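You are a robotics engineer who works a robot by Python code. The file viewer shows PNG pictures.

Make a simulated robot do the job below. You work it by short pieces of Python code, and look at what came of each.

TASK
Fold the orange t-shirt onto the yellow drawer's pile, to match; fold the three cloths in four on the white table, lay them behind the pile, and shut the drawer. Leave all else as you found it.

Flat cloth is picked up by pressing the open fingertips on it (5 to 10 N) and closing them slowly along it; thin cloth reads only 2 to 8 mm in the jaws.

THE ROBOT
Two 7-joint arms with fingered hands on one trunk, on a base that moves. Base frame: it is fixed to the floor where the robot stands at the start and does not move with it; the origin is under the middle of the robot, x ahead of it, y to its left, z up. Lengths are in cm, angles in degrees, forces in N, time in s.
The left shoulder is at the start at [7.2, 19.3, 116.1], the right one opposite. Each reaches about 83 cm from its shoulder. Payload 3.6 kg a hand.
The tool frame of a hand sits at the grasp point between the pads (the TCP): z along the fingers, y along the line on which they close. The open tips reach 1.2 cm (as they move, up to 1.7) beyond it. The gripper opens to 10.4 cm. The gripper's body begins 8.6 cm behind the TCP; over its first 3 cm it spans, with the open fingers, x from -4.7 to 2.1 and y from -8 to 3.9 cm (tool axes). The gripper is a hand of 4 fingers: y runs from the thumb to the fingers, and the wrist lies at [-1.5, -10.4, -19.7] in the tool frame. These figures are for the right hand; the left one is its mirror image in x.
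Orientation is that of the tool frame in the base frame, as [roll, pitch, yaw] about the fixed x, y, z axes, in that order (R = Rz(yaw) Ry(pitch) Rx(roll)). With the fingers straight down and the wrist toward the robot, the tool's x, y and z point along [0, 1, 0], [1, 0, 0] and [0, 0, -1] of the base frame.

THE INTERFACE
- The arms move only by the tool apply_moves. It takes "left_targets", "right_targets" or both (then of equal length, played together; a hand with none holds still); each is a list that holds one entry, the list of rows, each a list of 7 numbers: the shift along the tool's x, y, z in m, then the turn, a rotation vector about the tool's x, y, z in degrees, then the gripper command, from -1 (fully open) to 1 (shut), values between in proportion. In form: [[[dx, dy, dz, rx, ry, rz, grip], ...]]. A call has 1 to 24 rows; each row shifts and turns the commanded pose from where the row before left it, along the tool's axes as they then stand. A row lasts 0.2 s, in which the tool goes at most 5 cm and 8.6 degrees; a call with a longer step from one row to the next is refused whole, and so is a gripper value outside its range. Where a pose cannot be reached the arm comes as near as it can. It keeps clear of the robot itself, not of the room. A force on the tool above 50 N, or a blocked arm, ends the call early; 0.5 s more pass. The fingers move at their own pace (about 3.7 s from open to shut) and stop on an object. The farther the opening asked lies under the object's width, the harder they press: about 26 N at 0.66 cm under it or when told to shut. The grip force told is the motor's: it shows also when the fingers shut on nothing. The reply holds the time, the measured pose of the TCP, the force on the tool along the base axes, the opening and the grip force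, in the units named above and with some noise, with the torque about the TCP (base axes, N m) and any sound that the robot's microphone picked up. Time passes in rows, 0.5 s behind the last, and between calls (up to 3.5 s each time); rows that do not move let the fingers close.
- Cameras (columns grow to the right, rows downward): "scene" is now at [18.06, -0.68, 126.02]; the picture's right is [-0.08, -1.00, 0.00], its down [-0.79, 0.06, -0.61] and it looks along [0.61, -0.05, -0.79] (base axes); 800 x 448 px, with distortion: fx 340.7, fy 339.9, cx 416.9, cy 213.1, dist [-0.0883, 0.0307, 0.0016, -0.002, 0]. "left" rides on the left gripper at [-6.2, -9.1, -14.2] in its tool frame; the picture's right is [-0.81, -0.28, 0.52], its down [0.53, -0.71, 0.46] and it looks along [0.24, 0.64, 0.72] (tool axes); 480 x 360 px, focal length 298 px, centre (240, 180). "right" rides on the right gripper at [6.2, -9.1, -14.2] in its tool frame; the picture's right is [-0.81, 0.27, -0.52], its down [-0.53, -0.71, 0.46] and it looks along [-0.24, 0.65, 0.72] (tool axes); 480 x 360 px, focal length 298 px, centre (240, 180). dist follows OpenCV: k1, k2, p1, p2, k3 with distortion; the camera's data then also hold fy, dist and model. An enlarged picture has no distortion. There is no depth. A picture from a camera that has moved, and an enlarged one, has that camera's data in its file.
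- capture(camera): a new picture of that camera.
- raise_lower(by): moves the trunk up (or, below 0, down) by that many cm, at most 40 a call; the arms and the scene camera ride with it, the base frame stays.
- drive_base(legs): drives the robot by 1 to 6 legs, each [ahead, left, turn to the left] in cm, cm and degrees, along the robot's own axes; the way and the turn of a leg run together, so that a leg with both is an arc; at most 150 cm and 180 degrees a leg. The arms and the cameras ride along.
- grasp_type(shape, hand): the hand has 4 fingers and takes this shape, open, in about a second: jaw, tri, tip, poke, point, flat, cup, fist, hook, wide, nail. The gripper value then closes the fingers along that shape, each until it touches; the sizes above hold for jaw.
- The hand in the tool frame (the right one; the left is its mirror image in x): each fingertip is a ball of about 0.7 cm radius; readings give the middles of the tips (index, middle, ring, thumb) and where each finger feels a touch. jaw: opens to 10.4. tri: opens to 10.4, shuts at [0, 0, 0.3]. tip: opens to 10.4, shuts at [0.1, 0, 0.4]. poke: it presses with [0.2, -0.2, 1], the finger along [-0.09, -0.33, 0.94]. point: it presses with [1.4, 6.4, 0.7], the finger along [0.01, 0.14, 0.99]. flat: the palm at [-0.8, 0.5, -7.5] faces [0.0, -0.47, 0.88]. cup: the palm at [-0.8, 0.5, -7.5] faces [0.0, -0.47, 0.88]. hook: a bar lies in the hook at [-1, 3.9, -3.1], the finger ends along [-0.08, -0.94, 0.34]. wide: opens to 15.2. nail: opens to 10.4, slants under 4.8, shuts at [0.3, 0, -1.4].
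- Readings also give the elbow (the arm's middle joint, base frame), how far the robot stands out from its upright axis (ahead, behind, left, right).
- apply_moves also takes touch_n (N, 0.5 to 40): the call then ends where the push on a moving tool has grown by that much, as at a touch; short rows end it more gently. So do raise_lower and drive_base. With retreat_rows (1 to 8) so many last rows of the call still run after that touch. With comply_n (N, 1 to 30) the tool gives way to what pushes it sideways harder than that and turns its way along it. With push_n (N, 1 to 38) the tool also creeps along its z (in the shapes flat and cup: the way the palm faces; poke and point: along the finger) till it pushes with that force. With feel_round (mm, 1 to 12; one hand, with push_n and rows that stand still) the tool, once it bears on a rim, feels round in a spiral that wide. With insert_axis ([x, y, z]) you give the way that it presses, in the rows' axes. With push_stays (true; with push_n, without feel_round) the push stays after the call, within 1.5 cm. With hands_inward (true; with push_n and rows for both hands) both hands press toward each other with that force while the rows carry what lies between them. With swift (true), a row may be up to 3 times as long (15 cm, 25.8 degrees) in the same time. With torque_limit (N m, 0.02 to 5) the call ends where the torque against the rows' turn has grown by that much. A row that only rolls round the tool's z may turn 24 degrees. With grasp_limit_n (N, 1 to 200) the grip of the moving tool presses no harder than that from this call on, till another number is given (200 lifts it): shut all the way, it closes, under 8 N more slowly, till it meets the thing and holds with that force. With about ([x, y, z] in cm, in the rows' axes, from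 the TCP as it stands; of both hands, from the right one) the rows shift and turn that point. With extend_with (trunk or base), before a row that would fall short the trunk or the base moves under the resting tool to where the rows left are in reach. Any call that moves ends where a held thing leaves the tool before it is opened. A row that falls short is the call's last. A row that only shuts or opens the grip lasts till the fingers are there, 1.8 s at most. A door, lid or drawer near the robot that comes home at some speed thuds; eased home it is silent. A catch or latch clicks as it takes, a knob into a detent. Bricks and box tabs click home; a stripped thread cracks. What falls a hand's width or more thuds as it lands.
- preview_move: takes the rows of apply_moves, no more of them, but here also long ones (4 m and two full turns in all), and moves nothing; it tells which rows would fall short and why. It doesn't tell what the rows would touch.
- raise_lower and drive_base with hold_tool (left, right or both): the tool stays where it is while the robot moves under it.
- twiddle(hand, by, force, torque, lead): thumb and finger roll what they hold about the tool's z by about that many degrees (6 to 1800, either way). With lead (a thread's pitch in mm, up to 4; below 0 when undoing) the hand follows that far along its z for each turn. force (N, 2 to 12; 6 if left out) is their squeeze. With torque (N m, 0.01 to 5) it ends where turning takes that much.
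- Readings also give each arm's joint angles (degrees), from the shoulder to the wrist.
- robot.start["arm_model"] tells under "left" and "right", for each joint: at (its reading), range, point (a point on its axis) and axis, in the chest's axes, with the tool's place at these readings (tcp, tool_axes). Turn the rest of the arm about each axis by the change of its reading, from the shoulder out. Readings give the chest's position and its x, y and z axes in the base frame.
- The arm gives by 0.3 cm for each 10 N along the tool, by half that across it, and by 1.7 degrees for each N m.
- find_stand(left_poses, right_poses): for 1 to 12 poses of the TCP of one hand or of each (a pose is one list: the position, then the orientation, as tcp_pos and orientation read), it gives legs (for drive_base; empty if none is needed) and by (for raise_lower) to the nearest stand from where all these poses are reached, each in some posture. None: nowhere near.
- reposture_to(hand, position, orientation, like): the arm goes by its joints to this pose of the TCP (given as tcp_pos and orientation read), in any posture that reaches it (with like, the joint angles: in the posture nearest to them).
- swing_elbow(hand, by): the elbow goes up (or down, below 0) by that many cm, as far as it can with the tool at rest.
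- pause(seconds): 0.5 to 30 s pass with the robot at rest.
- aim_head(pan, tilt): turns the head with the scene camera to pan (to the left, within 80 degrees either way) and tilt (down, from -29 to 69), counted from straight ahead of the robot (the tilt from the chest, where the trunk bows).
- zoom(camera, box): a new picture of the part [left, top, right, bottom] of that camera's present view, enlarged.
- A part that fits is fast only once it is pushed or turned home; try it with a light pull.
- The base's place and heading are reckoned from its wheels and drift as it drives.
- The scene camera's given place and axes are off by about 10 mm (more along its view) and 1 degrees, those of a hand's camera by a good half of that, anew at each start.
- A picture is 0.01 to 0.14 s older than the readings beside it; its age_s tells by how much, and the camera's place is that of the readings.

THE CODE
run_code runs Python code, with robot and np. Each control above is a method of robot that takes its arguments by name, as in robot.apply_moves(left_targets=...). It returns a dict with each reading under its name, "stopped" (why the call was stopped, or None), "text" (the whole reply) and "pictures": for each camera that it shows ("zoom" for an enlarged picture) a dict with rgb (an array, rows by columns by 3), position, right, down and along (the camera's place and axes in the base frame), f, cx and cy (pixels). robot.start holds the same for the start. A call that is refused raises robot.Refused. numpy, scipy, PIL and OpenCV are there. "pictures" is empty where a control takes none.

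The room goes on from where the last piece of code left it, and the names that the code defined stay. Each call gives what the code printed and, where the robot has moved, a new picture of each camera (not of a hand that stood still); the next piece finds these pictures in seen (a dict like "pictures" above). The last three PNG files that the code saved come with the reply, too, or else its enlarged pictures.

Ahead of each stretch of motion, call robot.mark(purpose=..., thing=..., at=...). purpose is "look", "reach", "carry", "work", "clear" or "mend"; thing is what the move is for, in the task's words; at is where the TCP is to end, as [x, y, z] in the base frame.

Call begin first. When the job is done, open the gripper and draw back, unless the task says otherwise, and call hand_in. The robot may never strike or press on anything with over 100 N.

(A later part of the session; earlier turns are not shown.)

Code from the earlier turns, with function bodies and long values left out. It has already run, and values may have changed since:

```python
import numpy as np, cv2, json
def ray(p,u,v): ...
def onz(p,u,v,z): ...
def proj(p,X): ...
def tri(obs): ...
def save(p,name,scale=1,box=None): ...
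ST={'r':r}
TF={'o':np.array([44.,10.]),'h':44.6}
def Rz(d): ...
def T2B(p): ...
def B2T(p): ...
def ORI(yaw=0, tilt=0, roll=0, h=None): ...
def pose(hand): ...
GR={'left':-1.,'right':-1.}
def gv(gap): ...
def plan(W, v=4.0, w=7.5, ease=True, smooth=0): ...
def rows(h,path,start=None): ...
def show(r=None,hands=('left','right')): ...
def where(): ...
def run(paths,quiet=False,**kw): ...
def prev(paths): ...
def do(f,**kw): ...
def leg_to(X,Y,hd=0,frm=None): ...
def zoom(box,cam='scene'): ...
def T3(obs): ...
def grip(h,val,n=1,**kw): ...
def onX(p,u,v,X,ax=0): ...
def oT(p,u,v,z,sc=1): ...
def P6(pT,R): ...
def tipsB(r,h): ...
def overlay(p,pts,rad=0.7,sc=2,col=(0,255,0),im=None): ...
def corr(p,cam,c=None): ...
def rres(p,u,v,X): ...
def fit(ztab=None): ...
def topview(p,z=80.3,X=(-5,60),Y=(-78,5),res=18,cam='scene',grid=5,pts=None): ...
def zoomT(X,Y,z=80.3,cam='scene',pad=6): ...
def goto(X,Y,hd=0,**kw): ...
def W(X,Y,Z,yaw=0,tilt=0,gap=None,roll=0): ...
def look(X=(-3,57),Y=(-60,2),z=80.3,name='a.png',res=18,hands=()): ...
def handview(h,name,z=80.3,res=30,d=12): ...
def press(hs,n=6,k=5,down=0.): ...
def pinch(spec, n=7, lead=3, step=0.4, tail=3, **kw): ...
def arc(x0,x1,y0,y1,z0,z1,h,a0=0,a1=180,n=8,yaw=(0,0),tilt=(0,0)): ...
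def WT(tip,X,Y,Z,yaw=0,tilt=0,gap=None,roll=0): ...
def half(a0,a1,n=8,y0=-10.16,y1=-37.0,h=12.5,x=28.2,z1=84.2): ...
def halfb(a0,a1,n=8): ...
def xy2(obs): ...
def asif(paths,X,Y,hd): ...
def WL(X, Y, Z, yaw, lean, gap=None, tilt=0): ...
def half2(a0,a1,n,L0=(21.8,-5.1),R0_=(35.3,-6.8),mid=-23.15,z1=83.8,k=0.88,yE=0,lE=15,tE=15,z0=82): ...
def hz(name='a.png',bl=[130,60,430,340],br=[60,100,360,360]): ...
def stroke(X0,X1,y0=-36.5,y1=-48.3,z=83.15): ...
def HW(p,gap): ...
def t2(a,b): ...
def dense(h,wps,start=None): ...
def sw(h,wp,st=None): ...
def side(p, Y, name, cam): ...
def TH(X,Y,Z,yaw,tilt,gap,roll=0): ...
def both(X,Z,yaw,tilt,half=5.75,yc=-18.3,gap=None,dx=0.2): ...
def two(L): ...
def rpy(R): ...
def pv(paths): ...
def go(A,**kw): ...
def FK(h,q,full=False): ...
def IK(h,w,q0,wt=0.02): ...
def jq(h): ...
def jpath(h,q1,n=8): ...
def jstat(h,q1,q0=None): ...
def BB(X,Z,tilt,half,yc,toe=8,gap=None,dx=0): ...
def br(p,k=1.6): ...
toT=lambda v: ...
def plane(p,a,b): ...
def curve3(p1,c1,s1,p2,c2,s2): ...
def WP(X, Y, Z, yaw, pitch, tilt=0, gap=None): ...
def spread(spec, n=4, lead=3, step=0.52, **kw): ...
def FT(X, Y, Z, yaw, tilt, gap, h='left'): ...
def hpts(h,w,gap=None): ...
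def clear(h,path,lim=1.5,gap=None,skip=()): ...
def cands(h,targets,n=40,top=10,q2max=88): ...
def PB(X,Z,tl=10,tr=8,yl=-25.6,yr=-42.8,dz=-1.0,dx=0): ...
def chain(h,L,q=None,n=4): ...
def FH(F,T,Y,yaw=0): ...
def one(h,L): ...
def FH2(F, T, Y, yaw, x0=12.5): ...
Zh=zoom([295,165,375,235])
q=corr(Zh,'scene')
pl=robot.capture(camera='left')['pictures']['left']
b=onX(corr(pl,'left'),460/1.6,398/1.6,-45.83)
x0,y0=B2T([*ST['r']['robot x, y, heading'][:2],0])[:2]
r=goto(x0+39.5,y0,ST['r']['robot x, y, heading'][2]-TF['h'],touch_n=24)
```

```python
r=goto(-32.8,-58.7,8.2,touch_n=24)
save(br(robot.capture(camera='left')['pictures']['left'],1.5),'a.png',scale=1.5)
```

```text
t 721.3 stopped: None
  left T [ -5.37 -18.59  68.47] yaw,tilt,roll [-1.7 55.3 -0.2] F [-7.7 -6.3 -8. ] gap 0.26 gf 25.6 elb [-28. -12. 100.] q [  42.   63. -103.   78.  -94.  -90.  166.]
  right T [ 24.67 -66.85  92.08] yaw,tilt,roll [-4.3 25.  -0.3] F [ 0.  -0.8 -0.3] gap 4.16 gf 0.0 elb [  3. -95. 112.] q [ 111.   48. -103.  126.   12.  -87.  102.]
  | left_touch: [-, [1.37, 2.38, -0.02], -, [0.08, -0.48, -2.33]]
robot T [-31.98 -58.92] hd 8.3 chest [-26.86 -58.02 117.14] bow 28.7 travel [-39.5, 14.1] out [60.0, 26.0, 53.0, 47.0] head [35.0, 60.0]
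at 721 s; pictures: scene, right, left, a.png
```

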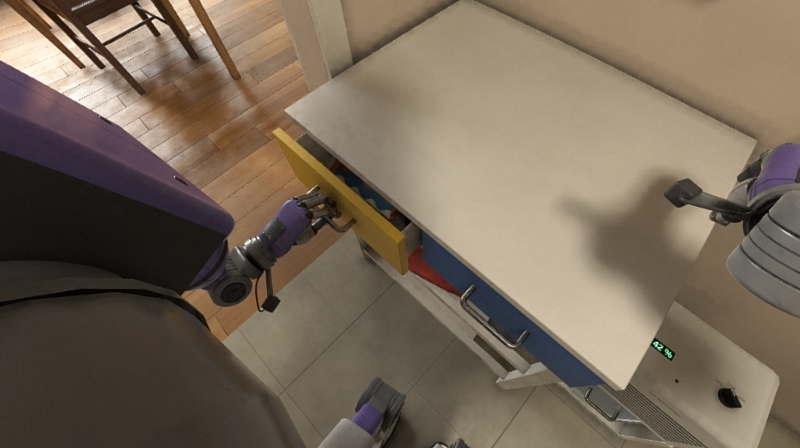

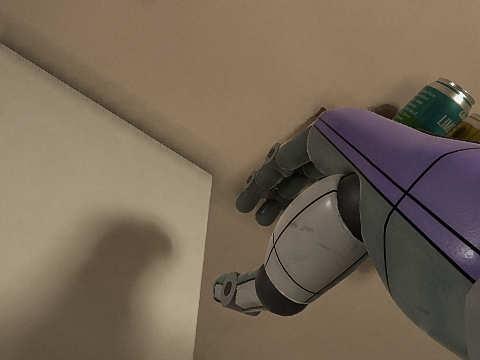

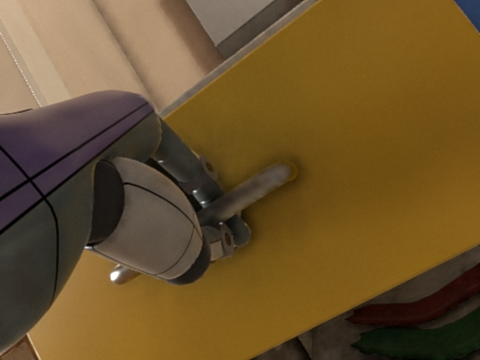

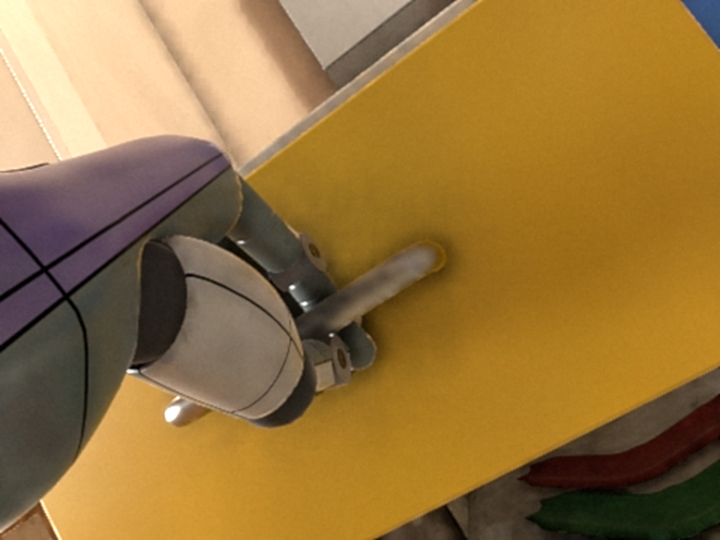

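```python
P=plan({'left':[W(0.6,-18.7,68.4,-1.7,55.2)]},v=0.45,ease=False);print(pv(P))
r=run(P,touch_n=13,comply_n=8)
print(r['text'][-700:])
Z=zoom([250,95,470,290]);save(br(Z,1.5),'a.png',scale=1.4)
```

```text
every row is in reach
t 724.9 stopped: stopped in row 14 (left hand): the force on the tool changed by as much as was asked; the commanded pose now lies on the row's line, as far along as the tool got
  left T [ -0.35 -18.7   68.32] yaw,tilt,roll [-1.7 56.2  0.2] F [-4.   1.3 -0.2] gap 0.18 gf 26.1 elb [-27. -13.  99.] q [  46.   60. -100.   76.  -94.  -84.  166.]
  | left_touch: [-, [1.38, 2.43, -0.01], -, [0.07, -0.28, -2.42]]
  | left joints allow a turn about the tool's z of: [130.0, -10.0]
  | heard: thud
  | stopped in row 14 (left hand): the force on the tool changed by as much as was asked; the commanded pose now lies on the row's line, as far along as the tool got
6, 2.71, 0.49], [-1.13, 2.94, 0.47], [-2.78, 2.9, 0.1], [-0.04, -3.04, 0.25]]
right_joint angles: [110.7, 48.3, -103.1, 125.8, 12.2, -86.6, 101.6]
right_elbow: [111.5, -56.5, 112.4]
left joints allow a turn about the tool's z of: [130.0, -10.0]
trunk travel left (down, up): [-39.5, 14.1]
robot x, y, heading: [61.47, -54.59, 51.9]
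stands out: [60.0, 26.0, 52.0, 47.0]
chest position: [64.5, -50.45, 117.14]
chest axes: [[0.5426, 0.69, -0.479], [-0.7862, 0.618, -0.0003], [0.2958, 0.3767, 0.8778]]
head pan, tilt: [35.0, 60.0]
heard: thud
stopped in row 14 (left hand): the force on the tool changed by as much as was asked; the commanded pose now lies on the row's line, as far along as the tool got
at 725 s; pictures: scene, left, a.png
```

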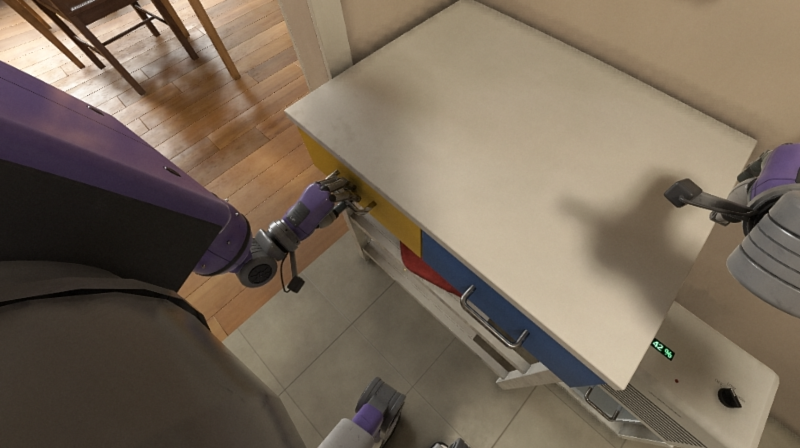

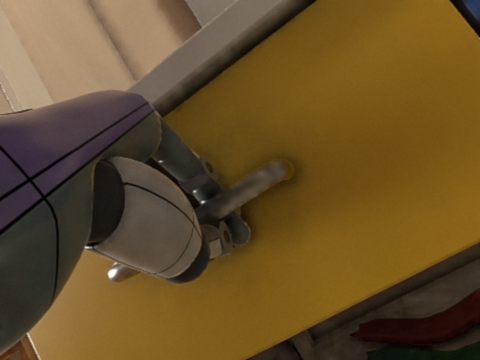

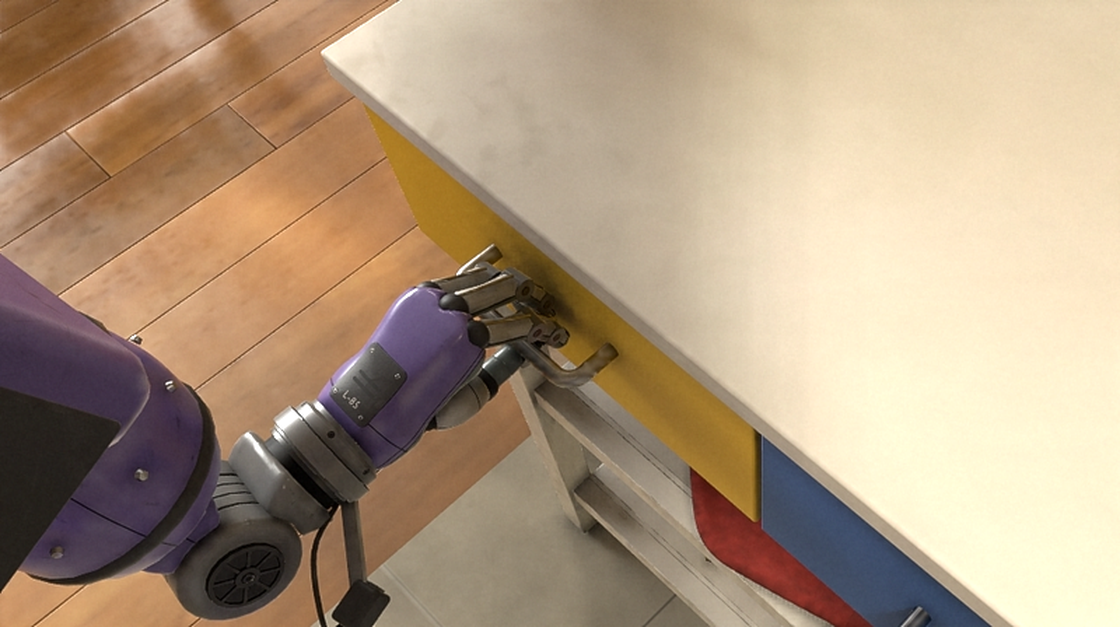

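```python
robot.mark(purpose='clear',thing='yellow drawer',at=T2B([-15,-19,79]).tolist())
rw=[[0,0,-a/100,0,0,0,gv(g)] for a,g in [(0.1,1.3),(0.25,1.8),(0.3,2.3),(0.3,2.8),(0.3,3.3),(0.3,3.4)]]
r=robot.apply_moves(left_targets=[rw]);ST['r']=r;GR['left']=gv(3.4);show(r,['left'])
if r['left_finger_gap']>2.6:
    r=go({'left':[W(-6.5,-18.6,72.5,-2,56,3.4)]},v=1.5,touch_n=7)
    if r and not r['stopped']:
        p,R=pose('right')
        r=go({'left':[W(-10,-19,75.5,-2,56,6),W(-15,-20,79,-2,56,10.4)],'right':[W(23.5,-67.5,93,-4.5,26,7),W(22,-68,94,-4.5,27,10.4)]},v=0.9,smooth=1)
Z=zoom([250,95,600,400]);save(br(Z,1.5),'a.png',scale=1.5)
```

```text
t 727.2 stopped: None
  left T [ -1.66 -18.72  69.26] yaw,tilt,roll [-1.7 56.1  0.2] F [-5.5  0.6 -0.8] gap 3.92 gf 0.0 elb [-28. -12. 100.] q [  45.   63. -100.   79.  -94.  -85.  165.]
  | left_touch: [-, [1.08, 3.49, 0.89], -, -]
  | left joints allow a turn about the tool's z of: [130.0, -20.0]
t 729.9 stopped: None
  left T [ -6.35 -18.57  72.51] yaw,tilt,roll [-2.3 55.7  0.2] F [-0.2  0.6  0.1] gap 3.38 gf 0.0 elb [-30. -10. 103.] q [  41.   71. -101.   89.  -97.  -89.  162.]
  | left joints allow a turn about the tool's z of: [110.0, -20.0]
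t 733.1 stopped: None
  left T [-15.03 -19.94  79.1 ] yaw,tilt,roll [-1.6 55.8 -0.4] F [-0.2  0.5 -0.2] gap 9.84 gf 0.1 elb [-33.  -9. 109.] q [  32.   81. -105.  104. -103. -100.  156.]
  right T [ 22.04 -68.    93.96] yaw,tilt,roll [-4.6 26.8  0.3] F [ 0.1 -0.6 -0.5] gap 9.6 gf 0.0 elb [  2. -96. 113.] q [ 111.   52. -102.  133.   10.  -91.  102.]
  | left joints allow a turn about the tool's z of: [180.0, -30.0]
  | right joints allow a turn about the tool's z of: [60.0, -80.0]
at 733 s; pictures: scene, right, left, a.png
```

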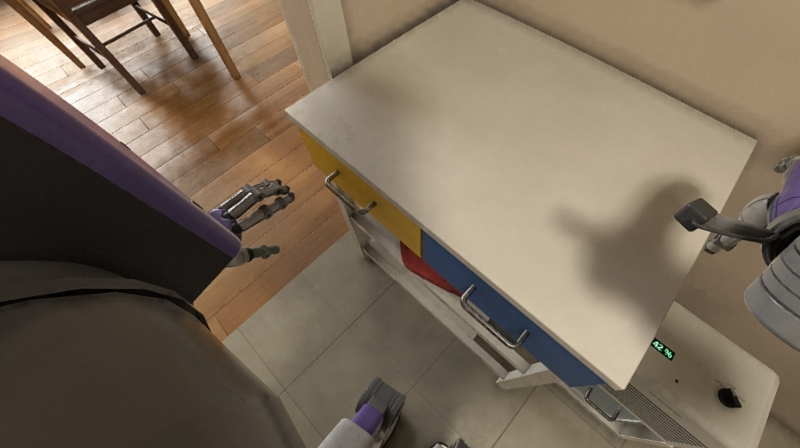

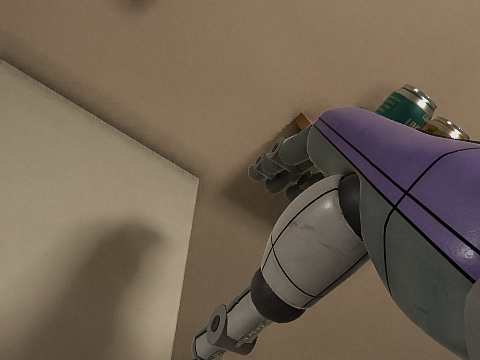

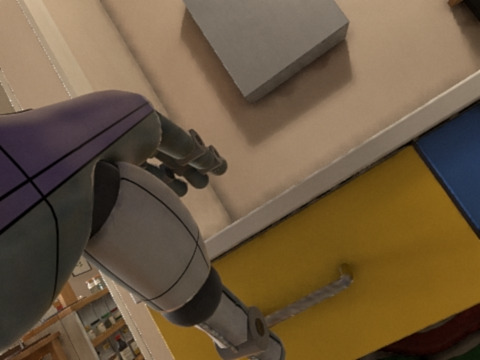

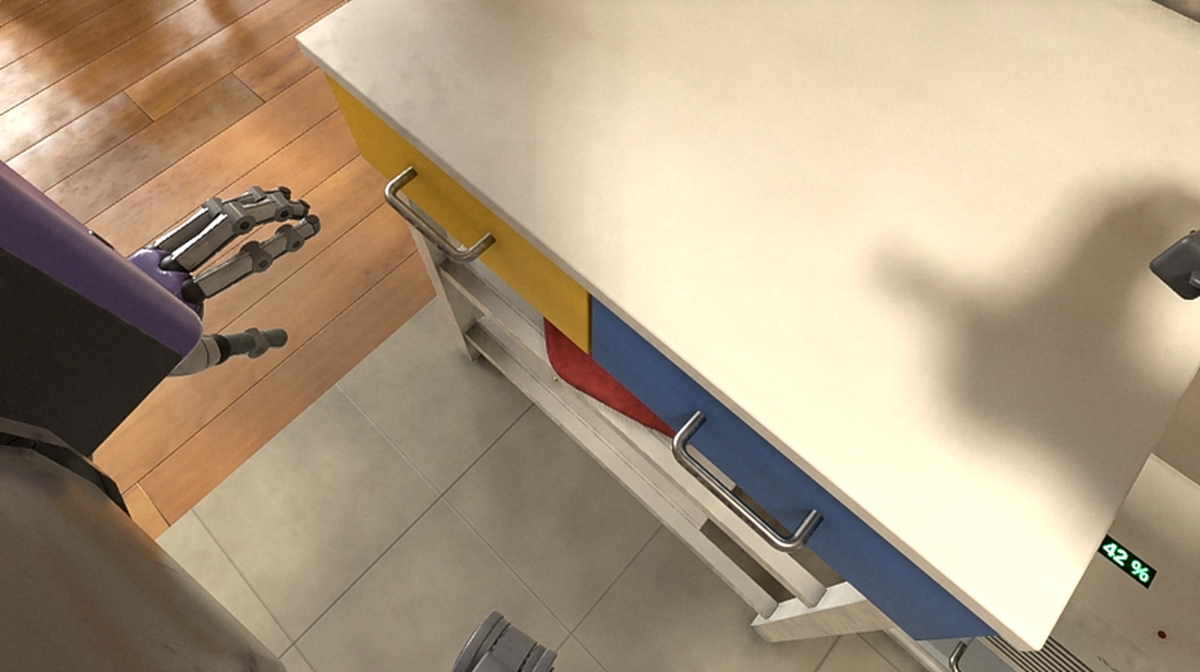

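```python
q=corr(Z,'scene')
for n,u in [('yellow bar',(412,220)),('yellow bar',(440,245)),('blue bar',(710,483)),('blue bar',(760,527)),('yellow post',(490,240)),('blue post',(698,417))]: print(n,np.round(oT(q,*u,69.8,1.5),2))
save(br(zoom([395,215,455,275]),1.7),'a.png')
```

```text
yellow bar [ -2.49 -16.48  69.8 ]
yellow bar [ -2.49 -20.44  69.8 ]
blue bar [ -2.37 -51.63  69.8 ]
blue bar [ -2.35 -56.32  69.8 ]
yellow post [  0.99 -23.41  69.8 ]
blue post [  1.04 -47.72  69.8 ]
at 735 s; pictures: a.png
```

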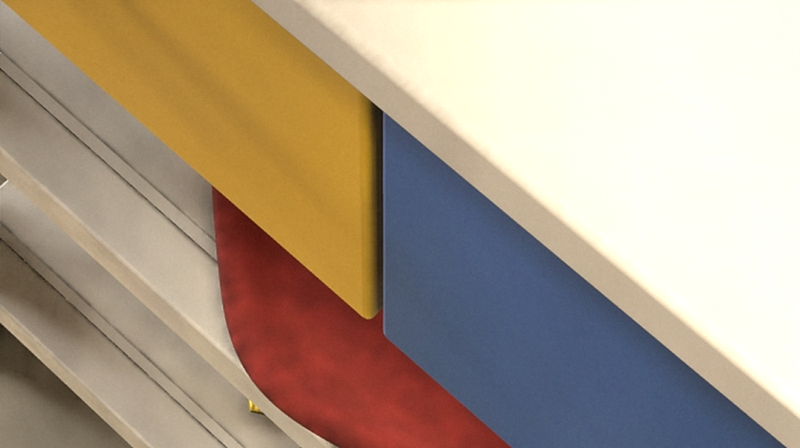

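Request:
hand_in()

```text
Handed in.
```

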